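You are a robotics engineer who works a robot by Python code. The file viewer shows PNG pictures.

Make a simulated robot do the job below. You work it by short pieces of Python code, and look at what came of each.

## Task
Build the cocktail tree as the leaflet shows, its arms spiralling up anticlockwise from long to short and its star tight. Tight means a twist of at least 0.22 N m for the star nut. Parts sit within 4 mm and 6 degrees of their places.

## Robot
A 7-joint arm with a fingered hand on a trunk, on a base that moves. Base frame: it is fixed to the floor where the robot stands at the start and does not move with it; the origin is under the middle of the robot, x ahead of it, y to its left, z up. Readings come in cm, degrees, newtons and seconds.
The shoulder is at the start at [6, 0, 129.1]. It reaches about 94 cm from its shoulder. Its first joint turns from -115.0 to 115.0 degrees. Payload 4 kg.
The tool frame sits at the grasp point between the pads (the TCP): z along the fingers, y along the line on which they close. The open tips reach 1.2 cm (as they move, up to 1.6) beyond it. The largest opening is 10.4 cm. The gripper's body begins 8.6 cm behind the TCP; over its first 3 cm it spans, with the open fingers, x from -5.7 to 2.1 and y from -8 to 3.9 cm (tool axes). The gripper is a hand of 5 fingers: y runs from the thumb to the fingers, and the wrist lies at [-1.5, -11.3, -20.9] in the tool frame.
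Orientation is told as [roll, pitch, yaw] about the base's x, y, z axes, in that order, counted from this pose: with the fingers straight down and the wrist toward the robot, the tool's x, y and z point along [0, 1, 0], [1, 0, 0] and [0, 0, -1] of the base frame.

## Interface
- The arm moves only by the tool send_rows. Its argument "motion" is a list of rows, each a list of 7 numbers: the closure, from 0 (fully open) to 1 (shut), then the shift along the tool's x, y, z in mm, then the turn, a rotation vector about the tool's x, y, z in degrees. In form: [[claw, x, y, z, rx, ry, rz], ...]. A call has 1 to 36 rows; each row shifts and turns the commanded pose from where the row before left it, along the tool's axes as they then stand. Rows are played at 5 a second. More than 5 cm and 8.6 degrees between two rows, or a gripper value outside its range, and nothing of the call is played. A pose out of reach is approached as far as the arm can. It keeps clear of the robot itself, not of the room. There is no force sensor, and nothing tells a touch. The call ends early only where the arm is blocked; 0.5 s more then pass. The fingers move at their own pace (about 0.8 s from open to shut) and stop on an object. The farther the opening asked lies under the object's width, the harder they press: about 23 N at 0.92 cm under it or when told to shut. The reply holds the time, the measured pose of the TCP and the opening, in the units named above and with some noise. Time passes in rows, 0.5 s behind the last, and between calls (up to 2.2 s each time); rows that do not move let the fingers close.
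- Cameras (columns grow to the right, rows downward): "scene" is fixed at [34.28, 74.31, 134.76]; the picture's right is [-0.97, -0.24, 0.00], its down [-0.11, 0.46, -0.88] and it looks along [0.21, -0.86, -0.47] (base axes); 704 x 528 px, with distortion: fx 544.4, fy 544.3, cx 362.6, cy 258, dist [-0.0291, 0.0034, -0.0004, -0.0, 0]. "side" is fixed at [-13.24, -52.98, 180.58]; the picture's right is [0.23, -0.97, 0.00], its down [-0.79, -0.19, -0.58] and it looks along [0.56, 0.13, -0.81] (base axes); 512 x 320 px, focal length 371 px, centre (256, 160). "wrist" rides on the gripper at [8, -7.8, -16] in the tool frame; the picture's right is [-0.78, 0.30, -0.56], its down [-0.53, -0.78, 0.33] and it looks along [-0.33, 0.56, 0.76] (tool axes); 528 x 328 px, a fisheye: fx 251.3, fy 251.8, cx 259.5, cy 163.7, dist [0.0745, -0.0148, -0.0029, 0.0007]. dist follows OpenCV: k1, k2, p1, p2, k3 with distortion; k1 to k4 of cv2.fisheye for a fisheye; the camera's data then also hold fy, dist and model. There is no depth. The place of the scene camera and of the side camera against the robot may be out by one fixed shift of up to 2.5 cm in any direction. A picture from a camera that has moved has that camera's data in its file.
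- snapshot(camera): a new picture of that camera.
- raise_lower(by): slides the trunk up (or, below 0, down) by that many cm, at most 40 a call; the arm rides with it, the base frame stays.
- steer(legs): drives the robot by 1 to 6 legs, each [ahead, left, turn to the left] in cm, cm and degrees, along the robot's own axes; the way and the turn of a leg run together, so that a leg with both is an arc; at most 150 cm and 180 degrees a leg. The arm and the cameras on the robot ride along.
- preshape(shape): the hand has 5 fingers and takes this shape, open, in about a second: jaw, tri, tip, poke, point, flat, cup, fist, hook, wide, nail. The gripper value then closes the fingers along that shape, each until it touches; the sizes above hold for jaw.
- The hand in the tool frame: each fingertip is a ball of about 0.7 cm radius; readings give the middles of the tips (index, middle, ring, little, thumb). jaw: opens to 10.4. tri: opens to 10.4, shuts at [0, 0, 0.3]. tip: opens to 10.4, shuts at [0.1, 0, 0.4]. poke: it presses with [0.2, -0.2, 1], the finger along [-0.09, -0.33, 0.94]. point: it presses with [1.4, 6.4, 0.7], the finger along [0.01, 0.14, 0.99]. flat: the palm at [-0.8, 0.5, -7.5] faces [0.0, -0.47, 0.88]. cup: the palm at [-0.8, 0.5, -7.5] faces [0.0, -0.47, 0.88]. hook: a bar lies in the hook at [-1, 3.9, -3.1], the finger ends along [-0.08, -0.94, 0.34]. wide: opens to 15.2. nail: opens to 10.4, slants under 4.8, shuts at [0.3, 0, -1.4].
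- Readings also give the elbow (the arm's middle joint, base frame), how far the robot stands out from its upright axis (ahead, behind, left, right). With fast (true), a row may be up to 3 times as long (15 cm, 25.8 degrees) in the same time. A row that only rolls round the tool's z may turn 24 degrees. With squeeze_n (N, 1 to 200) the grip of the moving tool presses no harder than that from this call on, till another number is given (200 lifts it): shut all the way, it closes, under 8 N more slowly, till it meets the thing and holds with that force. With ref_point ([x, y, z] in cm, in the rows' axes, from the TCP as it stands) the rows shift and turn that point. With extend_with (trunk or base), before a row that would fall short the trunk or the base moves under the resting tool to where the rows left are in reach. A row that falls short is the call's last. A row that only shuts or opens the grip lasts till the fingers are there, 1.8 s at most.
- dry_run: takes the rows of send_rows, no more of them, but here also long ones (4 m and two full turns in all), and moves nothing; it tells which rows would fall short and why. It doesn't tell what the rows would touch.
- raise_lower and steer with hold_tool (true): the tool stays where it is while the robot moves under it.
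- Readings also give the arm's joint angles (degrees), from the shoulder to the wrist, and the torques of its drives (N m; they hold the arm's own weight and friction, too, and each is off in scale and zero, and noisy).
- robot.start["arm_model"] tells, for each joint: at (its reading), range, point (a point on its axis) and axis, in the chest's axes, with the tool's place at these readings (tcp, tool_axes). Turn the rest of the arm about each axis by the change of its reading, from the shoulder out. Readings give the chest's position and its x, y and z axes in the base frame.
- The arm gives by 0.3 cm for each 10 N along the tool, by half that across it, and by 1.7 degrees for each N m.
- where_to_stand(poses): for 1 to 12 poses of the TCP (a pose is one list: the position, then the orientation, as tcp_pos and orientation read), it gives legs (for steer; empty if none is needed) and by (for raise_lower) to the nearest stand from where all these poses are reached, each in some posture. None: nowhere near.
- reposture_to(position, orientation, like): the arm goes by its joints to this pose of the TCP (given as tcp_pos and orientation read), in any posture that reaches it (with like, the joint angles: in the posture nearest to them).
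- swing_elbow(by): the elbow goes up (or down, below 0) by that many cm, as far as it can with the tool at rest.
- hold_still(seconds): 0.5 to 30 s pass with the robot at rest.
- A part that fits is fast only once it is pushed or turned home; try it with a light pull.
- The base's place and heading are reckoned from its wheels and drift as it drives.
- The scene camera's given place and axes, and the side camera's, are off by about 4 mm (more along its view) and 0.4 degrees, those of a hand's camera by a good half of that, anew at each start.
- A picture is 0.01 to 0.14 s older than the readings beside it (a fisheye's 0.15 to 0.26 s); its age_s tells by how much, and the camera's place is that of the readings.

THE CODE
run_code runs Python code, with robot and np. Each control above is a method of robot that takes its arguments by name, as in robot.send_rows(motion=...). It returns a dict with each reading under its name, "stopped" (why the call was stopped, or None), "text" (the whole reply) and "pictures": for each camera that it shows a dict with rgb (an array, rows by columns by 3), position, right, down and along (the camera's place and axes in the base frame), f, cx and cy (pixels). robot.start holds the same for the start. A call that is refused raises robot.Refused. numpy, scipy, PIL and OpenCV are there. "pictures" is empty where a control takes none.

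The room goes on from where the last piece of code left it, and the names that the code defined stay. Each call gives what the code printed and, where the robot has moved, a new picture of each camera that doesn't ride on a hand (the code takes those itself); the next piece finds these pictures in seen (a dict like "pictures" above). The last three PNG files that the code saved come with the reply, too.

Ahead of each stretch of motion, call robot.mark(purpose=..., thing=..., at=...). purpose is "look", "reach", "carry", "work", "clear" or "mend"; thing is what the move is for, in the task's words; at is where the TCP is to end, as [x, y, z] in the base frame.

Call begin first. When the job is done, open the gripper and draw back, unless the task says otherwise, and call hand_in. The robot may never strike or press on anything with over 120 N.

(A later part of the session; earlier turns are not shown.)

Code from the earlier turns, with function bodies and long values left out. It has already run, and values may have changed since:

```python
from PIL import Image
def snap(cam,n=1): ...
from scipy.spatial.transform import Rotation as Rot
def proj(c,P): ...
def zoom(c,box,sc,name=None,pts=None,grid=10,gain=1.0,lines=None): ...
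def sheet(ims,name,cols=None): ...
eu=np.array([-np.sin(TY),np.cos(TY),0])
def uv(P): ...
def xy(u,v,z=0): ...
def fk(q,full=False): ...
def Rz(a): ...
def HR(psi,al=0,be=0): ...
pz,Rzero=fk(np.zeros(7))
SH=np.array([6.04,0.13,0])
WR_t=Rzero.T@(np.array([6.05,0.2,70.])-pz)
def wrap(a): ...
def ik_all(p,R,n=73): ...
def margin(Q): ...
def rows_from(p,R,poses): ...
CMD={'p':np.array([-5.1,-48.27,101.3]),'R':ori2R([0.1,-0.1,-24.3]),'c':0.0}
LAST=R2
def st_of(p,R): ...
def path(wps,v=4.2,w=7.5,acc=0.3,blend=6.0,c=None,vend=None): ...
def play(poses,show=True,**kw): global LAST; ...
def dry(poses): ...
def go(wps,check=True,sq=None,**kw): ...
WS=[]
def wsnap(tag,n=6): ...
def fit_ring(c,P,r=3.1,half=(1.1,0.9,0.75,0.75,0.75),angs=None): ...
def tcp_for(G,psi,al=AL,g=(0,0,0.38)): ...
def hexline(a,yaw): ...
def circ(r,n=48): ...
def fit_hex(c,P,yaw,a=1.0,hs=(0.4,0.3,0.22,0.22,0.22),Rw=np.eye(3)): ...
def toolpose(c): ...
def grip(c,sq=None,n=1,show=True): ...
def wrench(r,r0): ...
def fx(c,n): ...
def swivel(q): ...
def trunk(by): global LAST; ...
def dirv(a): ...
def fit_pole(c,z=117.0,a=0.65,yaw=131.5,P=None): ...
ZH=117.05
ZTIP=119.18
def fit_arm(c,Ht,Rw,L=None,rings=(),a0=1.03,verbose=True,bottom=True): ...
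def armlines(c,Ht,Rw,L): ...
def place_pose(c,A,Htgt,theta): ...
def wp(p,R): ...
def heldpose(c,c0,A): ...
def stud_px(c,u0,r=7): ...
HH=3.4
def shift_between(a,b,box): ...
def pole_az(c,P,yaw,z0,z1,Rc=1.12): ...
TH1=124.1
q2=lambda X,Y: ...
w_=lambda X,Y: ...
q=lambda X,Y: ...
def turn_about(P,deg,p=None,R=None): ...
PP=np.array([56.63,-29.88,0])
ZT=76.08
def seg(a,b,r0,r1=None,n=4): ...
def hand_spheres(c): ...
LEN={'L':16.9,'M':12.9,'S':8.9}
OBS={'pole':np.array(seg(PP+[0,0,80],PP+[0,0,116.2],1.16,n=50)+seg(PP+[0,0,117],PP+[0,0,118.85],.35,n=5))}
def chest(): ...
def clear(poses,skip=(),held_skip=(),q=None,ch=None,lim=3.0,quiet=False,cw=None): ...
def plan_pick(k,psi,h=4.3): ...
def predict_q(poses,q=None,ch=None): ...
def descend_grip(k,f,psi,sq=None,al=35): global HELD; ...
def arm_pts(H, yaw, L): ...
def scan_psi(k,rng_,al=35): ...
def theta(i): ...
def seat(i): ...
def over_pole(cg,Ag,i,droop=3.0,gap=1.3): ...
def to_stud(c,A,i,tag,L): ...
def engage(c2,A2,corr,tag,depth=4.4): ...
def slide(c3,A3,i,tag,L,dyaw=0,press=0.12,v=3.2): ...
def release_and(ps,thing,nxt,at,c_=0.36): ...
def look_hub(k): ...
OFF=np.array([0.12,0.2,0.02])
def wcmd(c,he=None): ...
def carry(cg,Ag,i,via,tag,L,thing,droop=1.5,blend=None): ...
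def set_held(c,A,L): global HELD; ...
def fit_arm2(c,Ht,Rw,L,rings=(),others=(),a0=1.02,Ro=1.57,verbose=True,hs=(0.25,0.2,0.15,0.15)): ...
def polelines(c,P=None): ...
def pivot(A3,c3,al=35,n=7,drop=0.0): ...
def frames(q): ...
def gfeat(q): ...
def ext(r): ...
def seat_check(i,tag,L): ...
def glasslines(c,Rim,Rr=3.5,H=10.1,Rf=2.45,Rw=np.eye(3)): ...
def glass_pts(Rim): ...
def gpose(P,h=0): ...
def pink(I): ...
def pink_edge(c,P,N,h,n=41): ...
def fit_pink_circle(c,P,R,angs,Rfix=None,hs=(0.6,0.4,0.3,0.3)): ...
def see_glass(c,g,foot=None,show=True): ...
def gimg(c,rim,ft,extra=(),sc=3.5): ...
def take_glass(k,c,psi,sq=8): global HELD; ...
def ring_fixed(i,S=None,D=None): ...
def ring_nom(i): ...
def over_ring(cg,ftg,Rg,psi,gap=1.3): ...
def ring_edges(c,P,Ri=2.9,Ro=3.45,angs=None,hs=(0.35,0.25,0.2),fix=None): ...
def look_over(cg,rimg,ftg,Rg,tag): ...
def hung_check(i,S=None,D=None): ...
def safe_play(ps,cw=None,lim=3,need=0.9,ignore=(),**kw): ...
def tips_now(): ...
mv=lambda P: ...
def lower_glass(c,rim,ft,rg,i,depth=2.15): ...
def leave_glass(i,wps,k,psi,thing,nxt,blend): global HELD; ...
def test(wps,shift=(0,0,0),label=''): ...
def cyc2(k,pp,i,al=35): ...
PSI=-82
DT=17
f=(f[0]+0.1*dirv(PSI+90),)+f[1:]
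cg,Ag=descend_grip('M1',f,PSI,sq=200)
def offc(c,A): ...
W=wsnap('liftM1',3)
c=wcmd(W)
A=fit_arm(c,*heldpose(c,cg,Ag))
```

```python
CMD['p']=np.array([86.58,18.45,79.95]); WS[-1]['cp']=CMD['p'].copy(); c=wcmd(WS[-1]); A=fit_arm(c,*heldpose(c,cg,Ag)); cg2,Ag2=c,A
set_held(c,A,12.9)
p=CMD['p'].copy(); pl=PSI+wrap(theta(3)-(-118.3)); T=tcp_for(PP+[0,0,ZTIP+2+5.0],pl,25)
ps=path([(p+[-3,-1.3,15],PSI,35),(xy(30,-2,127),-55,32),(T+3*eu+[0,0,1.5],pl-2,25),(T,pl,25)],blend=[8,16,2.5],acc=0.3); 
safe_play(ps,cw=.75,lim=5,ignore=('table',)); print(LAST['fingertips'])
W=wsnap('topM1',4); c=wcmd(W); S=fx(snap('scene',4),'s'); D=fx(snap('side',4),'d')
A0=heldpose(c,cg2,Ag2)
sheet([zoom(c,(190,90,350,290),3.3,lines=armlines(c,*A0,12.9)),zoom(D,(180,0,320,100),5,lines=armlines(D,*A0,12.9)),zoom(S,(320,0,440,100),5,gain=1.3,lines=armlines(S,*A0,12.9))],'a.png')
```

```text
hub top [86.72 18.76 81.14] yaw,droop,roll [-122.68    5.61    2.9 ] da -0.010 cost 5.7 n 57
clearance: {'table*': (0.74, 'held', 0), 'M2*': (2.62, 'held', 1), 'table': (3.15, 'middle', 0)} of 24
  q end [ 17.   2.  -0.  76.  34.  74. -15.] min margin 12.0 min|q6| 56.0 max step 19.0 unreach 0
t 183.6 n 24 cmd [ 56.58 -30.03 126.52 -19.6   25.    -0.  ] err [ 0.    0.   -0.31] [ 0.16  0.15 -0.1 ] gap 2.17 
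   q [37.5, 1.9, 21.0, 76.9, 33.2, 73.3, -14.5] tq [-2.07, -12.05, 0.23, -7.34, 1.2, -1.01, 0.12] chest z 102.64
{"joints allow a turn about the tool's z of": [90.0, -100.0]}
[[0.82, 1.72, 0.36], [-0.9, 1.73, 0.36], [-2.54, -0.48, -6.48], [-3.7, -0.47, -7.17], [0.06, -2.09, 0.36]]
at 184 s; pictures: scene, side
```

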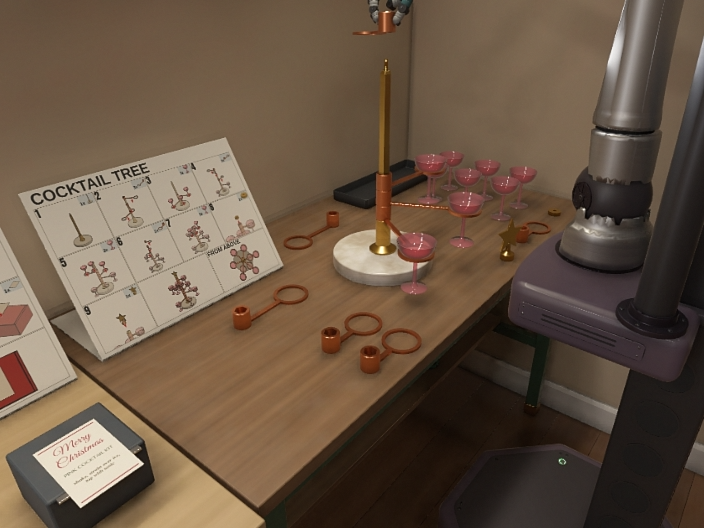

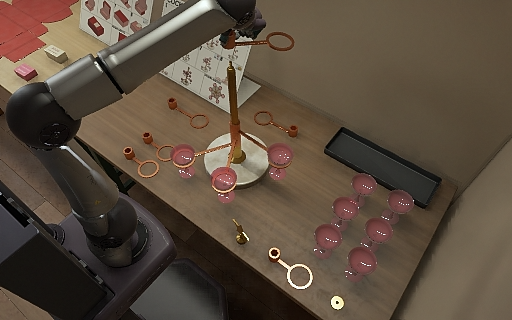

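```python
tp,tR=toolpose(W); ch=np.array(LAST['chest axes']).T; pf,_=fk(np.array(LAST['joint angles']))
print('reading+camera',tp-CMD['p'],'fk',ch@pf+LAST['chest position']-CMD['p'])
print('before',np.mean([toolpose(w)[0]-w['cp'] for w in WS if w['tag'].startswith(('top','in','over'))][:-1],0))
dlt=(tp-CMD['p'])-np.mean([toolpose(w)[0]-w['cp'] for w in WS if w['tag'].startswith(('top','in','over'))][:-1],0); CMD['p']=CMD['p']+dlt; W['cp']=CMD['p'].copy(); c=wcmd(W); print(dlt)
A0=heldpose(c,cg2,Ag2); A=fit_arm(c,*A0); A=fit_arm(c,*A); offc(c,A)
a=fit_ring(D,A[0]+A[1]@[12.9,0,-3.2]); print(a,A[0]+A[1]@[12.9,0,-3.2]); print('axis in tool',c['tR'].T@A[1][:,2])
def sheet(ims,name,cols=None):
    if cols:
        w=max(i.width for i in ims); h=max(i.height for i in ims); o=Image.new('RGB',(w*cols,h*(-(-len(ims)//cols))))
        for k,i in enumerate(ims): o.paste(i,((k%cols)*w,(k//cols)*h))
    else:
        o=Image.new('RGB',(sum(i.width for i in ims),max(i.height for i in ims))); x=0
        for i in ims: o.paste(i,(x,0)); x+=i.width
    if o.width>1900: o=o.resize((1900,int(o.height*1900/o.width)),Image.LANCZOS)
    o.save(name)
sheet([zoom(c,(200,150,330,280),4,lines=armlines(c,*A,12.9)),zoom(D,(210,15,305,85),7,lines=armlines(D,*A,12.9)),zoom(S,(340,0,420,80),6.5,gain=1.3,lines=armlines(S,*A,12.9))],'a.png')
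```

```text
reading+camera [ 0.01  0.   -0.3 ] fk [ 0.19  0.08 -0.4 ]
before [0.1  0.17 0.03]
[-0.09 -0.17 -0.34]
hub top [ 56.61 -29.88 127.36] yaw,droop,roll [-61.62   5.68   0.37] da -0.021 cost 19.0 n 53
hub top [ 56.61 -29.88 127.37] yaw,droop,roll [-61.64   5.71   0.42] da -0.022 cost 18.2 n 53
hub off centre: x -0.05 y -0.04, top above G 1.51
(array([ 62.29, -40.83, 122.9 ]), np.float64(3.1650199849519445), np.float64(0.0977974259708691), np.int64(39)) [ 62.57 -40.88 122.9 ]
axis in tool [ 0.36  0.07 -0.93]
at 184 s; pictures: a.png
```

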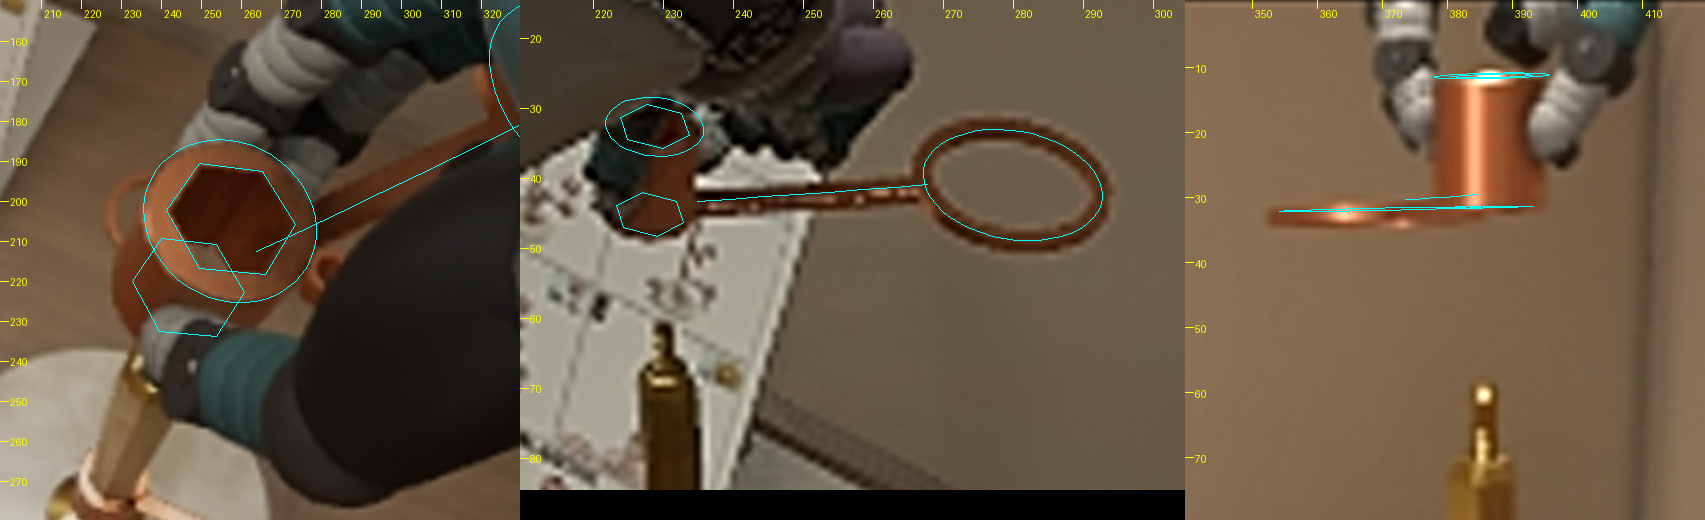

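```python
Gc=c['tp']+c['tR']@[0,0,.38]; dR=Rot.from_rotvec(c['tR'][:,1]*np.radians(2.0)).as_matrix()
ax1=c['tR'].T@(dR@A[1][:,2]); print(ax1)
if ax1[0]>(c['tR'].T@A[1][:,2])[0]: dR=dR.T
Ap=(Gc+dR@(A[0]-Gc),dR@A[1]); set_held(c,Ap,12.9)
pa,Ra=place_pose(c,Ap,PP+[0,0,ZTIP+0.9+HH],theta(3)); pb,Rb=place_pose(c,Ap,PP+[0,0,ZH+0.45+HH],theta(3)); print(wp(pb,Rb))
go([wp(pa,Ra),wp(pb,Rb)],v=1.8,w=4,blend=0.5,acc=0.5)
W=wsnap('inM1',4); c2=wcmd(W); S=fx(snap('scene',4),'s'); D=fx(snap('side',4),'d'); A2=fit_arm(c2,*heldpose(c2,c,Ap),bottom=False)
def align_imgs(c2,A2,S,D,L):
    bot=lambda cc:[proj(cc,A2[0]+(circ(1.57)-[0,0,HH])@A2[1].T)]; u2=proj(D,A2[0])[0]
    return [zoom(c2,(205,175,290,260),6,lines=armlines(c2,*A2,L)[:1]+bot(c2)+[proj(c2,PP+[0,0,ZTIP]+circ(.33))]+polelines(c2)),zoom(D,(u2[0]-20,u2[1]-12,u2[0]+25,u2[1]+33),11,gain=1.3,lines=bot(D)+polelines(D)),zoom(S,(362,40,407,85),11,gain=1.3,lines=bot(S)+polelines(S))]
sheet(align_imgs(c2,A2,S,D,12.9),'a.png'); a=fit_ring(D,A2[0]+A2[1]@[12.9,0,-3.2]); print(a,A2[0]+A2[1]@[12.9,0,-3.2])
```

```text
[ 0.32  0.07 -0.94]
(array([ 56.61, -30.3 , 119.76]), np.float64(-12.346217267138062), np.float64(18.817466388931194), np.float64(-4.17878480883596))
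t 185.3 n 6 cmd [ 56.61 -30.3  119.76 -12.35  18.82  -4.18] err [ 0.14  0.19 -0.  ] [ 0.31  0.29 -0.29] gap 2.17 
   q [37.0, -0.2, 20.6, 89.1, 36.0, 63.3, -29.4] tq [-1.82, -9.77, 0.65, -7.39, 1.0, -0.93, 0.07] chest z 102.65
{"joints allow a turn about the tool's z of": [110.0, -100.0]}
hub top [ 56.62 -29.86 120.92] yaw,droop,roll [-55.65  -0.41  -1.9 ] da -0.004 cost 5.2 n 47
(array([ 63.99, -40.51, 117.82]), np.float64(3.1914682034644994), np.float64(0.03583782076535639), np.int64(67)) [ 63.83 -40.59 117.82]
at 185 s; pictures: scene, side, a.png
```

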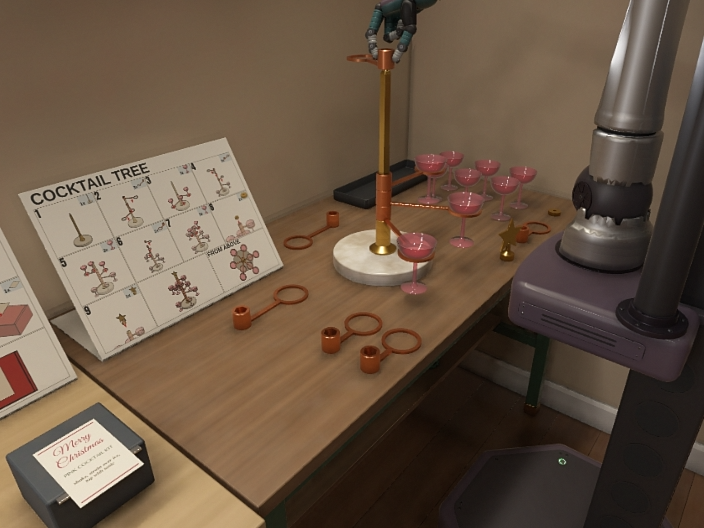

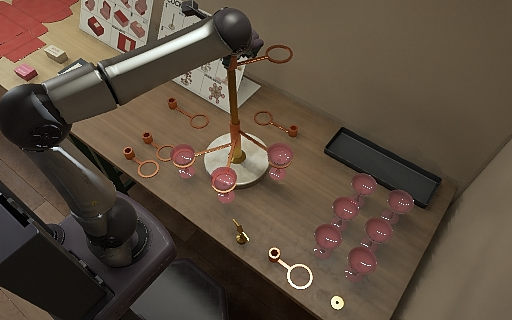

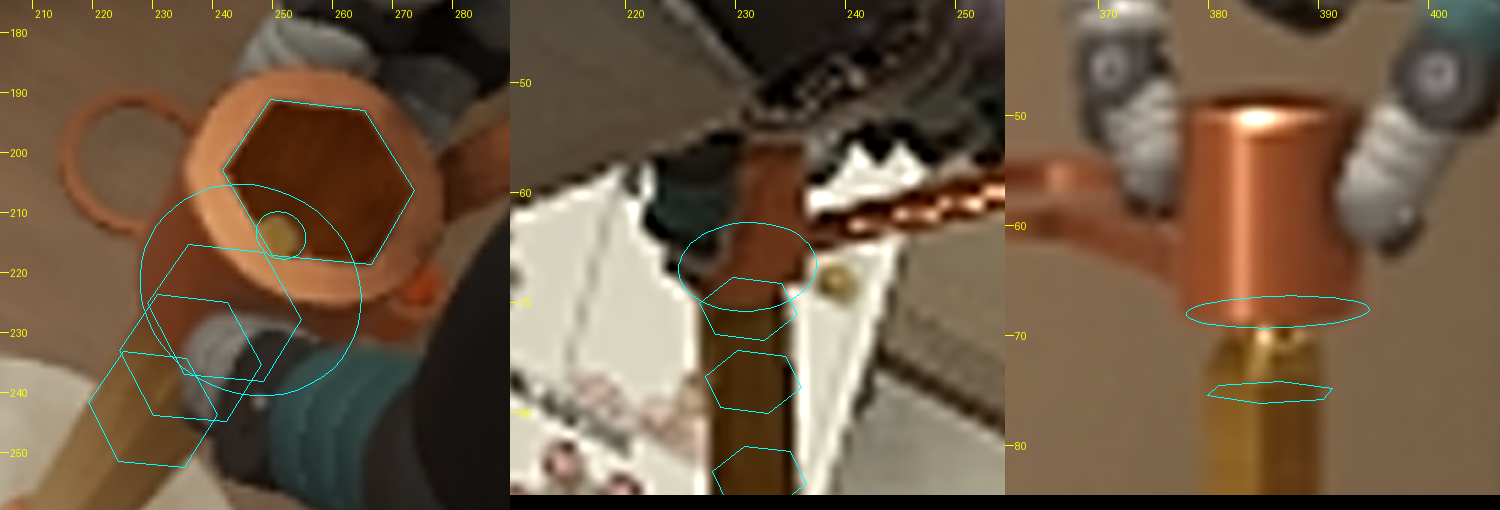

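```python
c3,A3,f,fp,ok,im=engage(c2,A2,np.array([0.08,-0.04,0]),'M1',depth=4.8); ims=[im]; print(ok,ext(LAST)[0])
if ok:
    A3=(A3[0],Rz(theta(3))); ps=pivot(A3,c3,al=32,n=4); play(ps); print(LAST['fingertips'],ext(LAST)[0])
    W=wsnap('pivM1',3); c4=wcmd(W); S=fx(snap('scene',4),'s'); D=fx(snap('side',4),'d')
    fp=fit_pole(c4,P=np.r_[A3[0][:2],ZH],a=.7,yaw=TH1); print(fp); offc(c4,(np.r_[fp[0][:2],A3[0][2]],None))
    a=fit_ring(D,PP+[0,0,A3[0][2]-3.3]+12.9*dirv(theta(3))); d=a[0]-PP; print(a,np.hypot(*d[:2]),wrap(np.degrees(np.arctan2(d[1],d[0]))-theta(3)))
    ims+=[zoom(c4,(212,168,292,248),6,lines=armlines(c4,*A3,12.9)[:1]),zoom(S,(345,45,425,125),6,gain=1.3,lines=armlines(S,*A3,12.9)[2:])]
sheet(ims,'a.png')
```

```text
t 187.4 n 8 cmd [ 56.69 -30.34 114.96 -12.35  18.82  -4.18] err [0.04 0.25 0.19] [ 0.31  0.29 -0.29] gap 2.17 
   q [36.5, 0.3, 20.3, 96.4, 38.6, 57.0, -34.7] tq [-1.94, -10.66, 0.08, -7.57, 1.06, -1.0, 0.05] chest z 102.65
{"joints allow a turn about the tool's z of": [130.0, -120.0]}
hub (array([ 56.67, -29.93, 116.12]), np.float64(-55.403100555460625), np.float64(1.0326166591825519), np.float64(0.014312047118909436)) slip [-0.03 -0.03  0.  ] 
pole top (array([ 56.41, -29.76, 117.05]), np.float64(127.03274028674166), np.float64(0.662889009261228), np.float64(0.011320321675662118))
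True [-1.27  1.   -0.05  0.05  0.13 -0.02]
t 188.5 n 4 cmd [ 56.68 -30.37 114.92 -12.35  32.    -4.18] err [ 0.13  0.16 -0.01] [ 0.07  0.13 -0.13] gap 2.17 
   q [38.9, 4.3, 18.1, 96.2, 49.1, 63.1, -37.3] tq [-1.23, -11.4, 0.15, -6.85, 1.56, -0.09, 0.13] chest z 102.64
{"joints allow a turn about the tool's z of": [120.0, -120.0]}
[[0.82, 1.72, 0.36], [-0.94, 1.67, 0.27], [-2.54, -0.48, -6.48], [-3.7, -0.47, -7.17], [0.04, -2.22, 0.29]] [ 0.99  1.12 -0.04 -0.4   0.38 -0.19]
(array([ 56.56, -29.92, 117.05]), np.float64(122.41027165213234), np.float64(0.692104500819882), np.float64(0.006765425382177477))
hub off centre: x -0.01 y -0.31, top above G 1.51
(array([ 63.9 , -40.4 , 112.82]), np.float64(3.2246729873328146), np.float64(0.04061595686229967), np.int64(46)) 12.790407238292888 0.5568691931225658
at 189 s; pictures: scene, side, a.png
```

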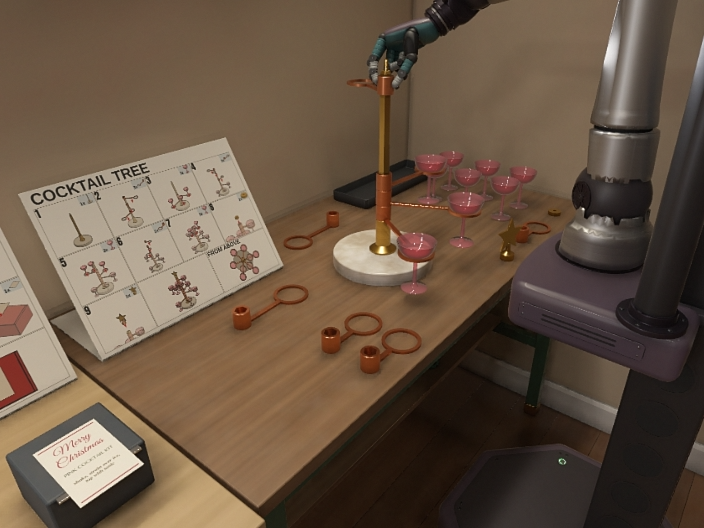

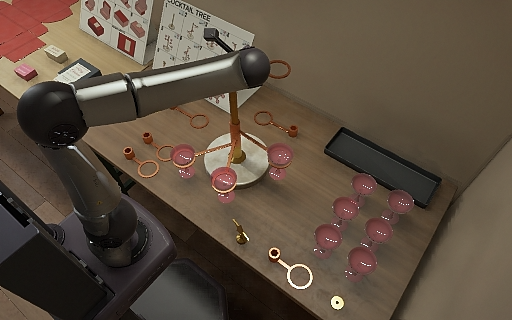

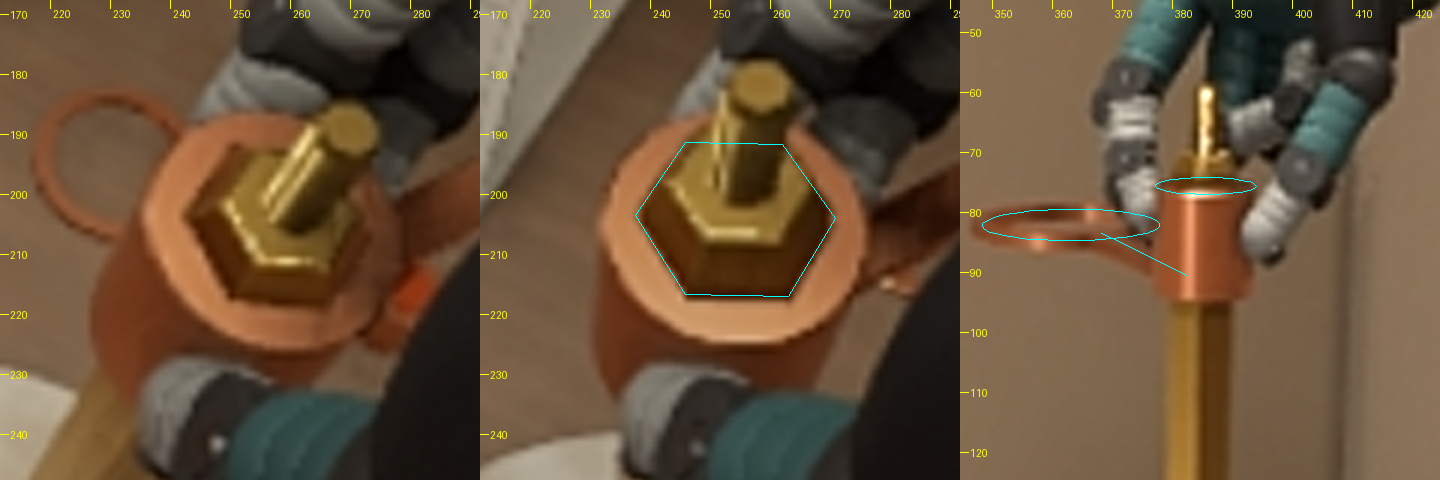

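```python
def slide(c3,A3,i,tag,L,dyaw=0,press=0.08,v=3.2):
    set_held(c3,A3,L)
    dz=A3[0][2]-HH-seat(i)+press; p,R=turn_about(A3[0]-OFF,dyaw); a=wp(p-[0,0,dz-0.9],R)
    ps=path([a],v=v,acc=0.3) if dz>1.5 else []
    ps+=[(p-[0,0,dz-0.4],R,1.0),(p-[0,0,dz],R,1.0)]
    r=clear(ps,lim=2,held_skip=('pole',),cw=.72); t=dry(ps); print(t)
    if not t.startswith('every') or any(v[0]<0.6 for k,v in r.items() if k[0][0] in 'Gg') or any(v[0]<0.3 and v[1] in('ARM','cam','wrist','palm') for v in r.values()): raise RuntimeError
    play(ps); return seat_check(i,tag,L)
sheet(slide(c4,(A3[0]-[0,0,.1],A3[1]),3,'M1',12.9,dyaw=-0.4),'a.png')
```

```text
clearance: {'L3*': (-0.09, 'held', 9), 'pole': (0.1, 'thumb', 9), 'L3': (1.23, 'thumb', 9)} of 10
  q end [ 28.  15.   7. 112.  64.  48. -65.] min margin 23.0 min|q6| 48.0 max step 5.0 unreach 0
every row is in reach
t 190.9 n 10 cmd [ 56.68 -30.37  98.97 -12.75  32.    -4.18] err [0.16 0.13 0.21] [0.16 0.1  0.27] gap 2.43 
   q [42.1, 16.0, 23.3, 112.2, 59.9, 44.8, -62.0] tq [-2.06, -12.64, 1.79, -4.34, 0.74, 0.36, -0.02] chest z 102.6
{"joints allow a turn about the tool's z of": [190.0, -170.0]}
ring (array([ 63.87, -40.43,  96.97]), np.float64(2.987586645142856), np.float64(0.03668424290906047), np.int64(34)) r 12.79 yaw err 0.37
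ring (array([ 63.61, -40.57,  96.97]), np.float64(3.1956733991973896), np.float64(0.028901425660305638), np.int64(42)) r 12.77 yaw err -0.97
pole shift (array([ 0.02, -0.07], dtype=float32), 0.992) (array([-0.  ,  0.04], dtype=float32), 0.999) force [-1.46 -0.24  4.67 -0.3   0.27 -0.26] [[0.82, 1.72, 0.36], [-0.95, 1.78, 0.23], [-2.55, -0.43, -6.58], [-3.7, -0.47, -7.17], [0.04, -2.22, 0.29]]
at 191 s; pictures: scene, side, a.png
```

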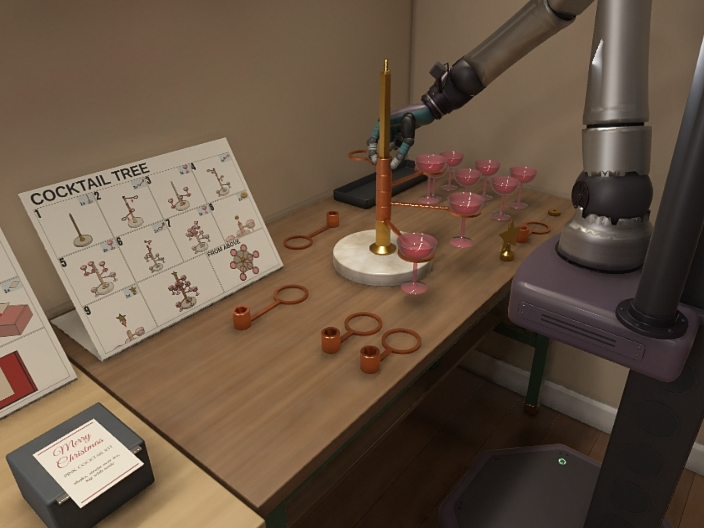

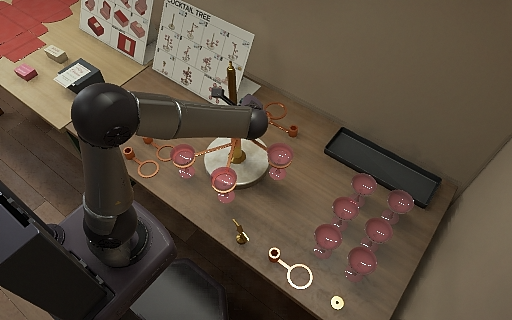

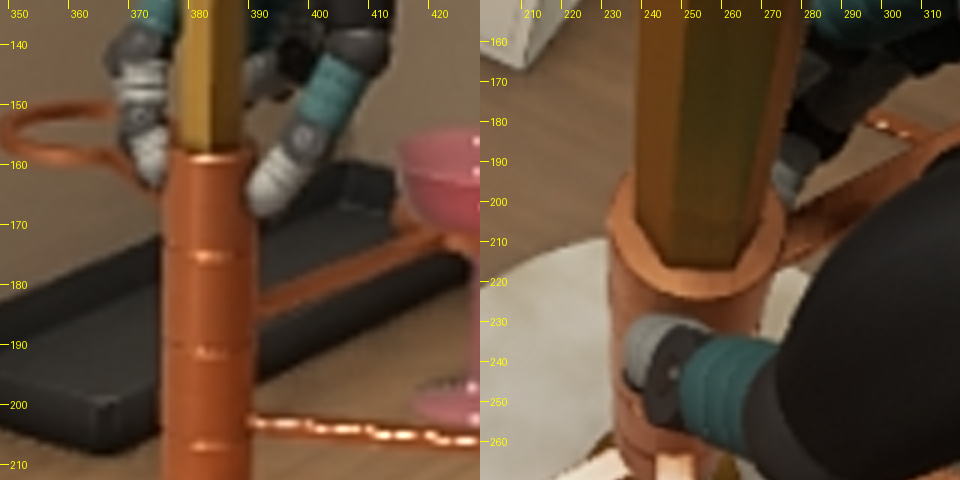

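```python
HELD=None; OBS['M1']=arm_pts(PP+[0,0,seat(3)],theta(3),12.9)
p=CMD['p'].copy()
for PSI in (-111,-104):
    Tp=plan_pick('M2',PSI,4.0)
    ps=path([(p+6*dirv(-108)+[0,0,4],-14,33),(xy(-4,-10,110),-25,35),(xy(16,-8,108),-70,35),(Tp+[0,0,8],PSI,35),(Tp,PSI,35)],blend=[3,6,10,6],c=0.36); print(PSI); r=clear(ps,lim=4); print(dry(ps+[(Tp-[0,0,4],HR(PSI,35),.36)]))
    pq=predict_q(ps); print(np.array([o[0] for o in pq[::3]]).round())
```

```text
-111
clearance: {'M1': (1.21, 'middle', 0), 'pole': (2.12, 'thumb', 0), 'L3': (2.74, 'thumb', 0), 'M2': (2.84, 'middle', 21)} of 22
  q end [107. -68. 141.  66. -13.  65. 158.] min margin -50.0 min|q6| 33.0 max step 21.0 unreach 0
every row is in reach
[[ 41.  16.  21. 111.  59.  47. -61.]
 [ 50.  10.  21. 107.  51.  59. -50.]
 [ 31. -17.   5. 124.  53.  52. -30.]
 [ 43. -34.  39. 130.  46.  34.  16.]
 [ 62. -53.  73. 119.  35.  37.  70.]
 [ 79. -60.  99.  97.  17.  49. 114.]
 [ 99. -67. 124.  68.   1.  66. 145.]
 [107. -68. 141.  66. -13.  65. 158.]]
-104
clearance: {'M1': (1.21, 'middle', 0), 'pole': (2.12, 'thumb', 0), 'L3': (2.73, 'thumb', 0), 'M2': (2.85, 'middle', 21)} of 22
  q end [103. -67. 136.  72. -11.  56. 152.] min margin -50.0 min|q6| 34.0 max step 21.0 unreach 0
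every row is in reach
[[ 41.  16.  21. 111.  59.  47. -61.]
 [ 49.  10.  21. 107.  51.  59. -50.]
 [ 32. -17.   5. 124.  53.  52. -31.]
 [ 43. -34.  39. 130.  47.  34.  15.]
 [ 62. -53.  73. 119.  37.  37.  67.]
 [ 78. -60.  98.  99.  20.  44. 108.]
 [ 96. -67. 121.  74.   3.  58. 139.]
 [103. -67. 136.  72. -11.  56. 152.]]
at 191 s; pictures: scene, side
```

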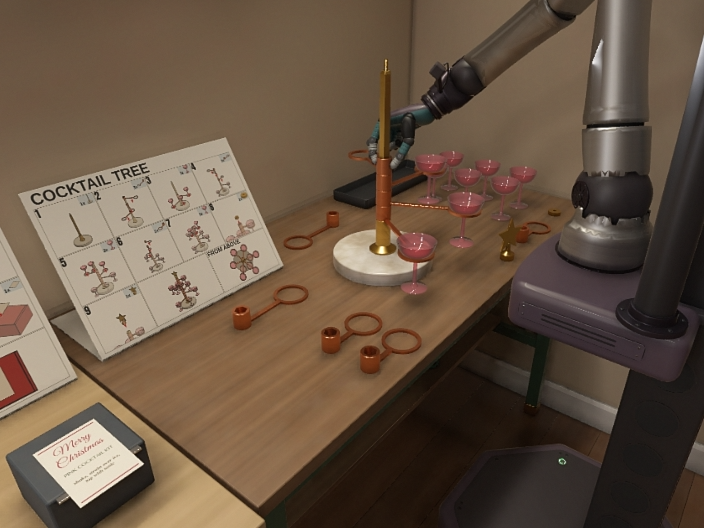

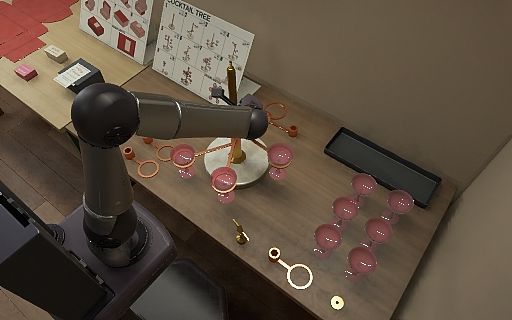

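```python
def predict_q(poses,q=None,ch=None):
    q=np.array(LAST['joint angles'] if q is None else q,float); ch=chest() if ch is None else ch; Rb=Rz(-24.3); out=[]; sw=np.linspace(-90,90,91)
    for P,R,_ in poses:
        Q,E=ik_all(Rb.T@(P-ch),Rb.T@R,91)
        if not len(Q): out.append(None); continue
        Q2=Q.copy(); Q2[:,4]=wrap(Q[:,4]+180); Q2[:,5]*=-1; Q2[:,6]=wrap(Q[:,6]+180); QQ=np.vstack([Q,Q2])
        Q3=QQ.copy(); Q3[:,0]=wrap(QQ[:,0]+180); Q3[:,1]*=-1; Q3[:,2]=wrap(QQ[:,2]+180); QQ=np.vstack([QQ,Q3]); m=margin(QQ)
        cost=((QQ-q)**2).sum(1)+0.6*np.maximum(14-m,0)**2+1e5*(m<0)+0.004*np.tile(sw,4)**2+0.01*QQ[:,2]**2; i=cost.argmin(); q=QQ[i]; j=i%91
        out.append((q,E[[max(j-12,0),j,min(j+12,90)]]@Rb.T+ch,-90+2*j))
    return out
PSI=-110; Tp=plan_pick('M2',PSI,4.0)
ps=path([(p+6*dirv(-108)+[0,0,5],-14,33),(xy(-5,-3,124),-25,35),(xy(12,0,124),-65,35),(Tp+[0,0,12],PSI,35),(Tp,PSI,35)],blend=[3,5,10,8],c=0.36); r=clear(ps,lim=4); t=dry(ps+[(Tp-[0,0,4],HR(PSI,35),.36)]); print(t)
pq=predict_q(ps); print(np.array([np.r_[o[0],o[2]] for o in pq[::3]]).round())
if t.startswith('every') and min(v[0] for v in r.values())>0.9:
    release_and(ps,'first medium arm','second medium arm',Tp-[0,0,4]); f=look_hub('M2'); ring_fixed(3)
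```

```text
clearance: {'M1': (1.3, 'middle', 0), 'pole': (2.11, 'thumb', 0), 'L3': (2.78, 'thumb', 0), 'M2': (2.84, 'middle', 25)} of 26
  q end [-59.  61. -11.  66. -41.  70. 171.] min margin 0.0 min|q6| 45.0 max step 96.0 unreach 0
every row is in reach
[[ 41.  16.  21. 111.  59.  47. -61.   6.]
 [ 42.  13.  16.  99.  49.  62. -47.   4.]
 [ 30.   2.  -0.  91.  47.  72. -29.   0.]
 [ 20. -11.   6.  95.  31.  55.   9.  -2.]
 [ 34. -15.  43.  98.  -3.  45.  67. -16.]
 [ 77. -17. 104.  98. -28.  49. 116. -20.]
 [ -7.  44.  66.  87. -85.  97. 165.  42.]
 [-43.  50.  18.  69. -62.  85. 172.  14.]
 [-58.  60.  -9.  67. -43.  71. 171.  -8.]]
{"joints allow a turn about the tool's z of": [190.0, -170.0]}
t 200.9 n 26 cmd [  75.67    0.68   82.32 -110.     35.      0.  ] err [0.26 0.29 0.23] [-0.09  0.03  0.3 ] gap 6.68 
   q [-84.7, 105.5, -107.9, 66.3, 65.7, 82.0, 119.5] tq [-1.55, -27.44, -5.98, 1.91, -1.11, -0.54, 0.05] chest z 102.8
{"joints allow a turn about the tool's z of": [70.0, 0.0]}
(array([75.94,  0.82, 79.51]), np.float64(-112.45112775193316), np.float64(0.9956311165651602), np.float64(0.014581814024014816)) [75.99  0.81 79.51] -111.2306559705545
ring 4 nominal [ 63.86 -40.56  96.75] scene (array([ 64.12, -40.92,  96.75]), np.float64(3.0083782845985416), np.float64(0.020878906755706736), np.int64(26)) side (array([ 63.97, -40.47,  96.75]), np.float64(3.1904330738319837), np.float64(0.04387243192463146), np.int64(42)) 
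  tri [ 63.96 -40.48  96.85] [array([0.2, 0.2]), array([ 0. , -0.2])] r 12.89 yaw err 0.58
at 201 s; pictures: scene, side, a.png
```

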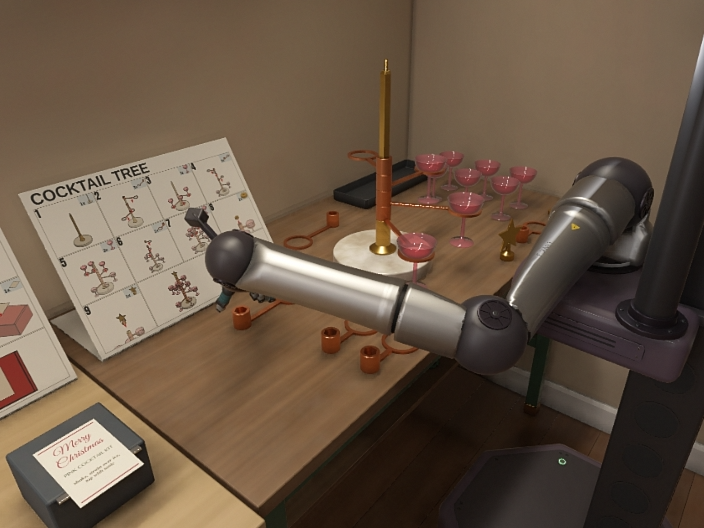

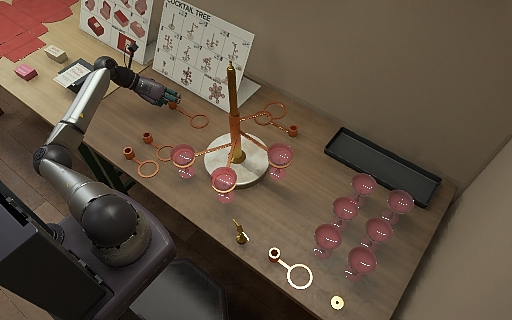

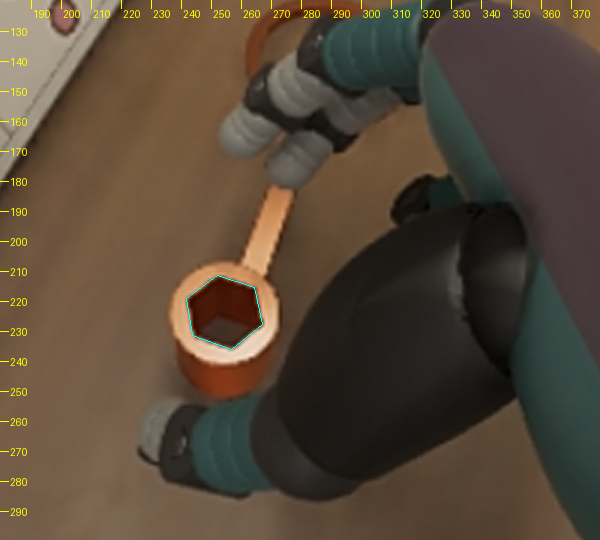

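```python
print(LAST['elbow'],uv(np.array(LAST['elbow'])),swivel(LAST['joint angles']))
def ik_all(p,R,n=73,lo=-90,hi=90):
    w=p+R@WR_t-SH; d=np.linalg.norm(w)
    if d>69.9 or d<17.5: return np.zeros((0,7)),np.zeros((0,3))
    a=w/d; up_=np.array([0,0,1.])-a*a[2]; up_/=np.linalg.norm(up_); sd=np.cross(a,up_)
    ph=np.radians(np.linspace(lo,hi,n)); h=np.sqrt(35**2-(d/2)**2)
    E=a*d/2+h*(np.cos(ph)[:,None]*up_+np.sin(ph)[:,None]*sd)
    q4=2*np.degrees(np.arccos(d/70)); q1=-np.degrees(np.arctan2(E[:,1],E[:,0])); q2=np.degrees(np.arccos(E[:,2]/35))
    R12=Rot.from_euler('ZY',np.stack([-q1,q2],1),degrees=True); f=R12.inv().apply((w-E)/35)
    q3=np.degrees(np.arctan2(f[:,1],f[:,0])); R4=R12*Rot.from_euler('ZY',np.stack([q3,np.full(n,q4)],1),degrees=True)
    import warnings
    with warnings.catch_warnings():
        warnings.simplefilter('ignore'); e=(R4.inv()*Rot.from_matrix(R@Rzero.T)).as_euler('ZYZ',degrees=True)
    return np.column_stack([q1,q2,q3,np.full(n,q4),e]),E+SH
def predict_q(poses,q=None,ch=None):
    q=np.array(LAST['joint angles'] if q is None else q,float); ch=chest() if ch is None else ch; Rb=Rz(-24.3); out=[]; n=141; sw=np.linspace(-140,140,n)
    for P,R,_ in poses:
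        Q,E=ik_all(Rb.T@(P-ch),Rb.T@R,n,-140,140)
        if not len(Q): out.append(None); continue
        Q2=Q.copy(); Q2[:,4]=wrap(Q[:,4]+180); Q2[:,5]*=-1; Q2[:,6]=wrap(Q[:,6]+180); QQ=np.vstack([Q,Q2])
        Q3=QQ.copy(); Q3[:,0]=wrap(QQ[:,0]+180); Q3[:,1]*=-1; Q3[:,2]=wrap(QQ[:,2]+180); QQ=np.vstack([QQ,Q3]); m=margin(QQ)
        cost=((QQ-q)**2).sum(1)+0.6*np.maximum(14-m,0)**2+1e5*(m<0)+0.002*np.tile(sw,4)**2; i=cost.argmin(); q=QQ[i]; j=i%n
        out.append((q,E[[max(j-12,0),j,min(j+12,n-1)]]@Rb.T+ch,sw[j]))
    return out
f=(f[0]+0.05*dirv(PSI+90),)+f[1:]
cg,Ag=descend_grip('M2',f,PSI); offc(cg,Ag); print(LAST['elbow'])
```

```text
[32.62, 17.01, 93.14] [ 32.92 -41.07  93.14] -113.25251020472147
clearance: {'M2': (0.2, 'middle', 4), 'table': (0.7, 'middle', 4)} of 5
  q end [ -85.  109. -106.   65.   68.   81.  123.] min margin 27.0 min|q6| 81.0 max step 1.0 unreach 0
Traceback (most recent call last):
  File "code87", line 27, in <module>
    cg,Ag=descend_grip('M2',f,PSI); offc(cg,Ag); print(LAST['elbow'])
          ~~~~~~~~~~~~^^^^^^^^^^^^
  File "code42", line 5, in descend_grip
    if min(v[0] for v in r.values())<0.35: raise RuntimeError('tight')
                                           ^^^^^^^^^^^^^^^^^^^^^^^^^^^
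RuntimeError: tight
at 201 s; pictures: none, as the robot has not moved
```

```python
import inspect
def descend_grip(k,f,psi,sq=None,al=35,gh=1.95,need=0.3):
    T=tcp_for(np.r_[f[0][:2],ZT+gh],psi,al)-OFF
    ps=path([(T+[0,0,2],psi,al),(T,psi,al)],v=1.8,blend=1,acc=0.45); r=clear(ps,lim=2)
    if min(v[0] for v in r.values())<need: raise RuntimeError('tight')
    play(ps); W=wsnap('at'+k,2); c=wcmd(W); f2=fit_hex(c,f[0],f[1])
    if f2[3]>0.03 or np.linalg.norm(f2[0][:2]-f[0][:2])>0.4:
        zoom(c,(180,120,380,300),3,'a.png',lines=[proj(c,f2[0]+hexline(f2[2],f2[1]))]); print(f2); raise RuntimeError('hub moved')
    grip(1.0,sq); W=wsnap('grip'+k,3); c=wcmd(W); f3=fit_hex(c,f2[0],f2[1]); print(f2,f3,LAST['fingertips'])
    A=fit_arm(c,f3[0],Rz(f3[1]))
    global HELD
    Hs=arm_pts(A[0]-[0,0,HH],f3[1],LEN[k[0]]); HELD=np.column_stack([(Hs[:,:3]-c['tp'])@c['tR'],Hs[:,3]]); OBS.pop(k,None)
    zoom(c,(200,150,320,290),4,'a.png',lines=armlines(c,*A,LEN[k[0]]))
    return c,A
print(f, PSI)
cg,Ag=descend_grip('M2',f,PSI,sq=200,gh=2.1,need=0.28); offc(cg,Ag)
```

```text
(array([75.98,  0.8 , 79.51]), np.float64(-112.45112775193316), np.float64(0.9956311165651602), np.float64(0.014581814024014816)) -110
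clearance: {'M2': (0.33, 'middle', 4), 'table': (0.85, 'middle', 4)} of 5
  q end [ -85.  109. -106.   65.   68.   81.  123.] min margin 27.0 min|q6| 81.0 max step 1.0 unreach 0
t 202.5 n 5 cmd [  75.66    0.68   78.47 -110.     35.      0.  ] err [0.23 0.3  0.26] [-0.09  0.03  0.3 ] gap 6.68 
   q [-85.7, 104.8, -99.5, 65.3, 60.6, 76.6, 124.3] tq [-2.18, -26.27, -6.13, 1.35, -1.13, -0.39, 0.1] chest z 102.8
{"joints allow a turn about the tool's z of": [70.0, 0.0]}
t 204.7 n 1 cmd [  75.66    0.68   78.47 -110.     35.      0.  ] err [0.24 0.3  0.23] [-0.09  0.03  0.3 ] gap 2.5 
   q [-85.7, 104.8, -99.6, 65.3, 60.6, 76.6, 124.3] tq [-1.92, -27.06, -6.97, 1.36, -1.34, -0.18, 0.14] chest z 102.8
{"joints allow a turn about the tool's z of": [70.0, 0.0]}
(array([75.87,  1.02, 79.51]), np.float64(-112.25614694255222), np.float64(0.9963923291851287), np.float64(0.008512336320674442)) (array([75.99,  1.06, 79.51]), np.float64(-112.47476319099242), np.float64(1.0021219741772924), np.float64(0.00960184519238175)) [[0.83, 1.85, 0.49], [-0.94, 1.91, 0.28], [-2.54, -0.74, -5.78], [-3.6, -0.76, -6.37], [0.04, -2.03, 0.24]]
hub top [75.99  1.06 79.51] yaw,droop,roll [-112.19   -0.64    0.77] da -0.031 cost 6.4 n 59
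hub off centre: x -0.09 y -0.24, top above G 1.33
at 205 s; pictures: scene, side, a.png
```

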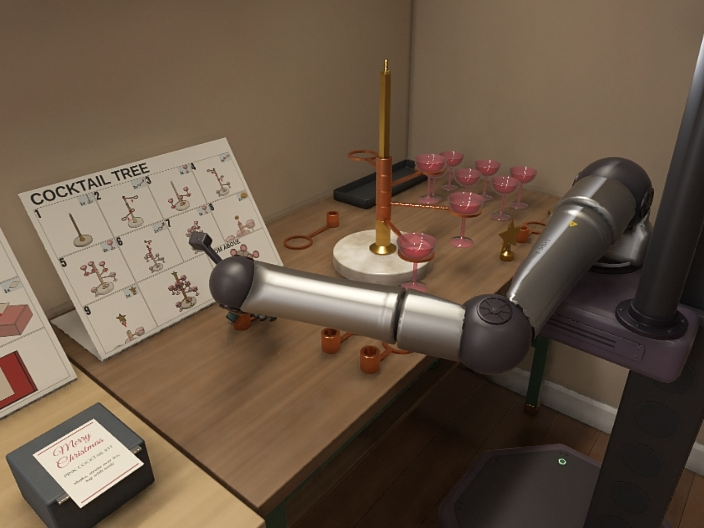

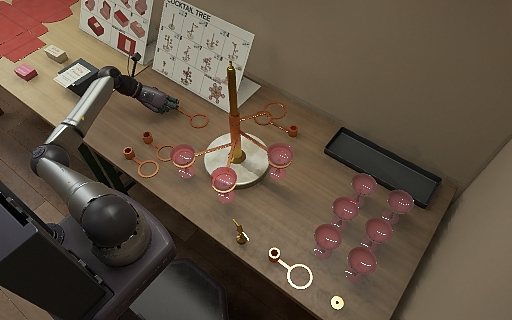

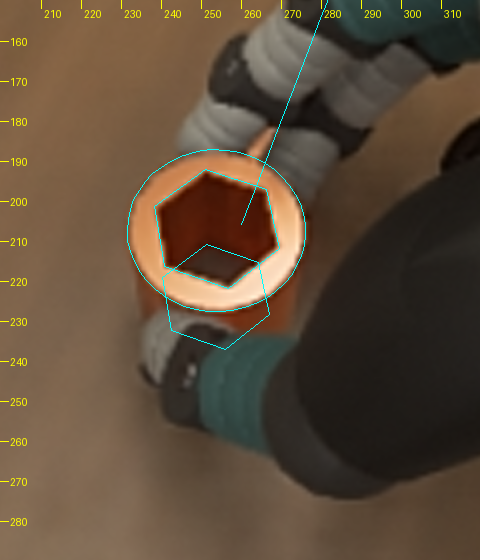

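```python
pt,Rt=over_pole(cg,Ag,4,1.5); w1=wp(pt,Rt); print(w1)
robot.mark(purpose='carry',thing='second medium arm',at=(pt+[0,0,seat(4)-ZTIP-1.3]).round(1).tolist())
r=trunk(17); print(r['text'][:300]); print(LAST['elbow'],swivel(LAST['joint angles']))
W=wsnap('liftM2',3); c=wcmd(W); A=fit_arm(c,*heldpose(c,cg,Ag)); offc(c,A)
vs=[(CMD['p']+[-2,-3,16],-85,35),(w1[0]+[7,11,4],-25,35)]
last=vs[-1][0]-w1[0]; last[2]=0; last/=np.linalg.norm(last)
ps=path(vs+[(w1[0]+[0,0,1.5]+3*last,)+w1[1:],w1],blend=[12,12,2.5],acc=0.25); r=clear(ps,lim=8); print(dry(ps))
rr=robot.dry_run(motion=rows_from(CMD['p'],CMD['R'],ps)); print(rr['text'])
```

```text
(array([ 57.11, -30.  , 122.86]), np.float64(7.341983672493933), np.float64(34.928860637619444), np.float64(-1.8283327190823138))
t 207.3 trunk 17 cmd [  75.66    0.68   95.47 -110.     35.      0.  ] err [0.36 0.24 0.22] [0.26 0.12 0.  ] gap 2.25 
   q [-85.5, 104.3, -99.2, 64.9, 60.1, 76.8, 124.7] tq [-1.75, -27.88, -7.37, 1.55, -1.62, -0.52, 0.09] chest z 119.55 [-77.7, 21.3] None
time: 207.3
tcp_pos: [76.02, 0.92, 95.69]
orientation: [34.8, 0.2, -110.0]
finger_gap: 2.25
shape: tri
fingertips: [[0.84, 1.91, 0.34], [-0.79, 1.95, 0.4], [-2.44, -0.4, -6.6], [-3.68, -0.6, -7.0], [0.04, -2.03, 0.24]]
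joint angles: [-85.5, 104.3, -99.2, 64.9, 60.1, 76.8, 124.7]
joint torques: [-1.7
[32.52, 17.29, 110.87] -105.38448431053904
hub top [75.96  1.   96.51] yaw,droop,roll [-111.69    0.55    0.51] da -0.025 cost 7.4 n 58
hub off centre: x -0.09 y -0.18, top above G 1.33
clearance: {'pole*': (1.4, 'held', 20), 'pole': (2.39, 'middle', 20)} of 21
  q end [-27.  40. -73.  92.  83. 103. -70.] min margin 12.0 min|q6| 47.0 max step 18.0 unreach 0
every row is in reach
every row is in reach
fingertips at the last pose, as now bent (base frame): [[59.1, -28.7, 123.2], [59.3, -30.2, 122.2], [57.5, -35.7, 126.9], [57.5, -37.0, 126.5], [55.4, -29.9, 122.7]]
at 207 s; pictures: scene, side
```

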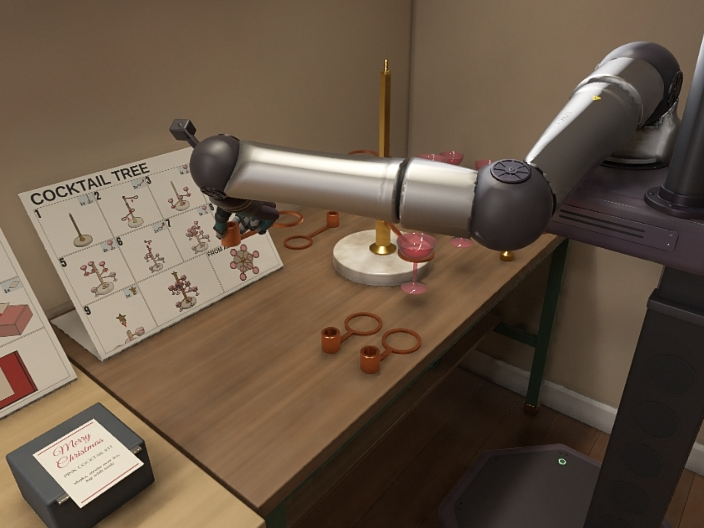

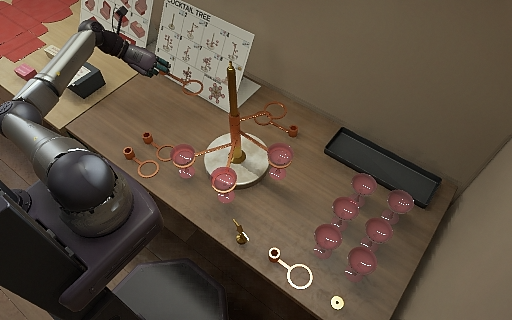

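```python
c0,A0=c,A
via=lambda w1:[(CMD['p']+[-2,-3,17],-85,35),(w1[0]+[7,11,4.5],-25,35)]
c,A,S,D=carry(c0,A0,4,via,'M2',LEN['M'],'second medium arm',droop=0.8,blend=[12,12,2.5]); offc(c,A); print(LAST['elbow'],swivel(LAST['joint angles']))
```

```text
(array([ 57.05, -30.01, 122.85]), np.float64(6.34765486699928), np.float64(34.972527921488805), np.float64(-0.9758837766926066))
clearance: {'pole*': (1.44, 'held', 20), 'pole': (2.35, 'middle', 20)} of 21
  q end [-28.  41. -75.  92.  84. 104. -70.] min margin 11.0 min|q6| 49.0 max step 17.0 unreach 0
every row is in reach
t 211.9 n 21 cmd [ 57.05 -30.01 122.85   6.35  34.97  -0.98] err [0.3  0.05 0.05] [ 0.03 -0.1  -0.09] gap 2.26 
   q [-25.9, 36.8, -69.2, 92.3, 79.8, 99.2, -68.8] tq [-1.33, -19.01, -3.11, -5.42, 1.55, 0.76, 0.14] chest z 119.67
{"joints allow a turn about the tool's z of": [140.0, -90.0]}
[[0.71, 1.9, 0.44], [-0.79, 1.95, 0.4], [-2.44, -0.4, -6.6], [-3.68, -0.6, -7.0], [-0.04, -2.08, 0.35]]
hub top [ 56.94 -29.78 123.88] yaw,droop,roll [ 4.71 -0.02  0.48] da -0.034 cost 6.5 n 58
hub off centre: x -0.16 y -0.23, top above G 1.32
[36.87, -11.89, 147.54] -37.739496760412095
at 212 s; pictures: scene, side, a.png
```

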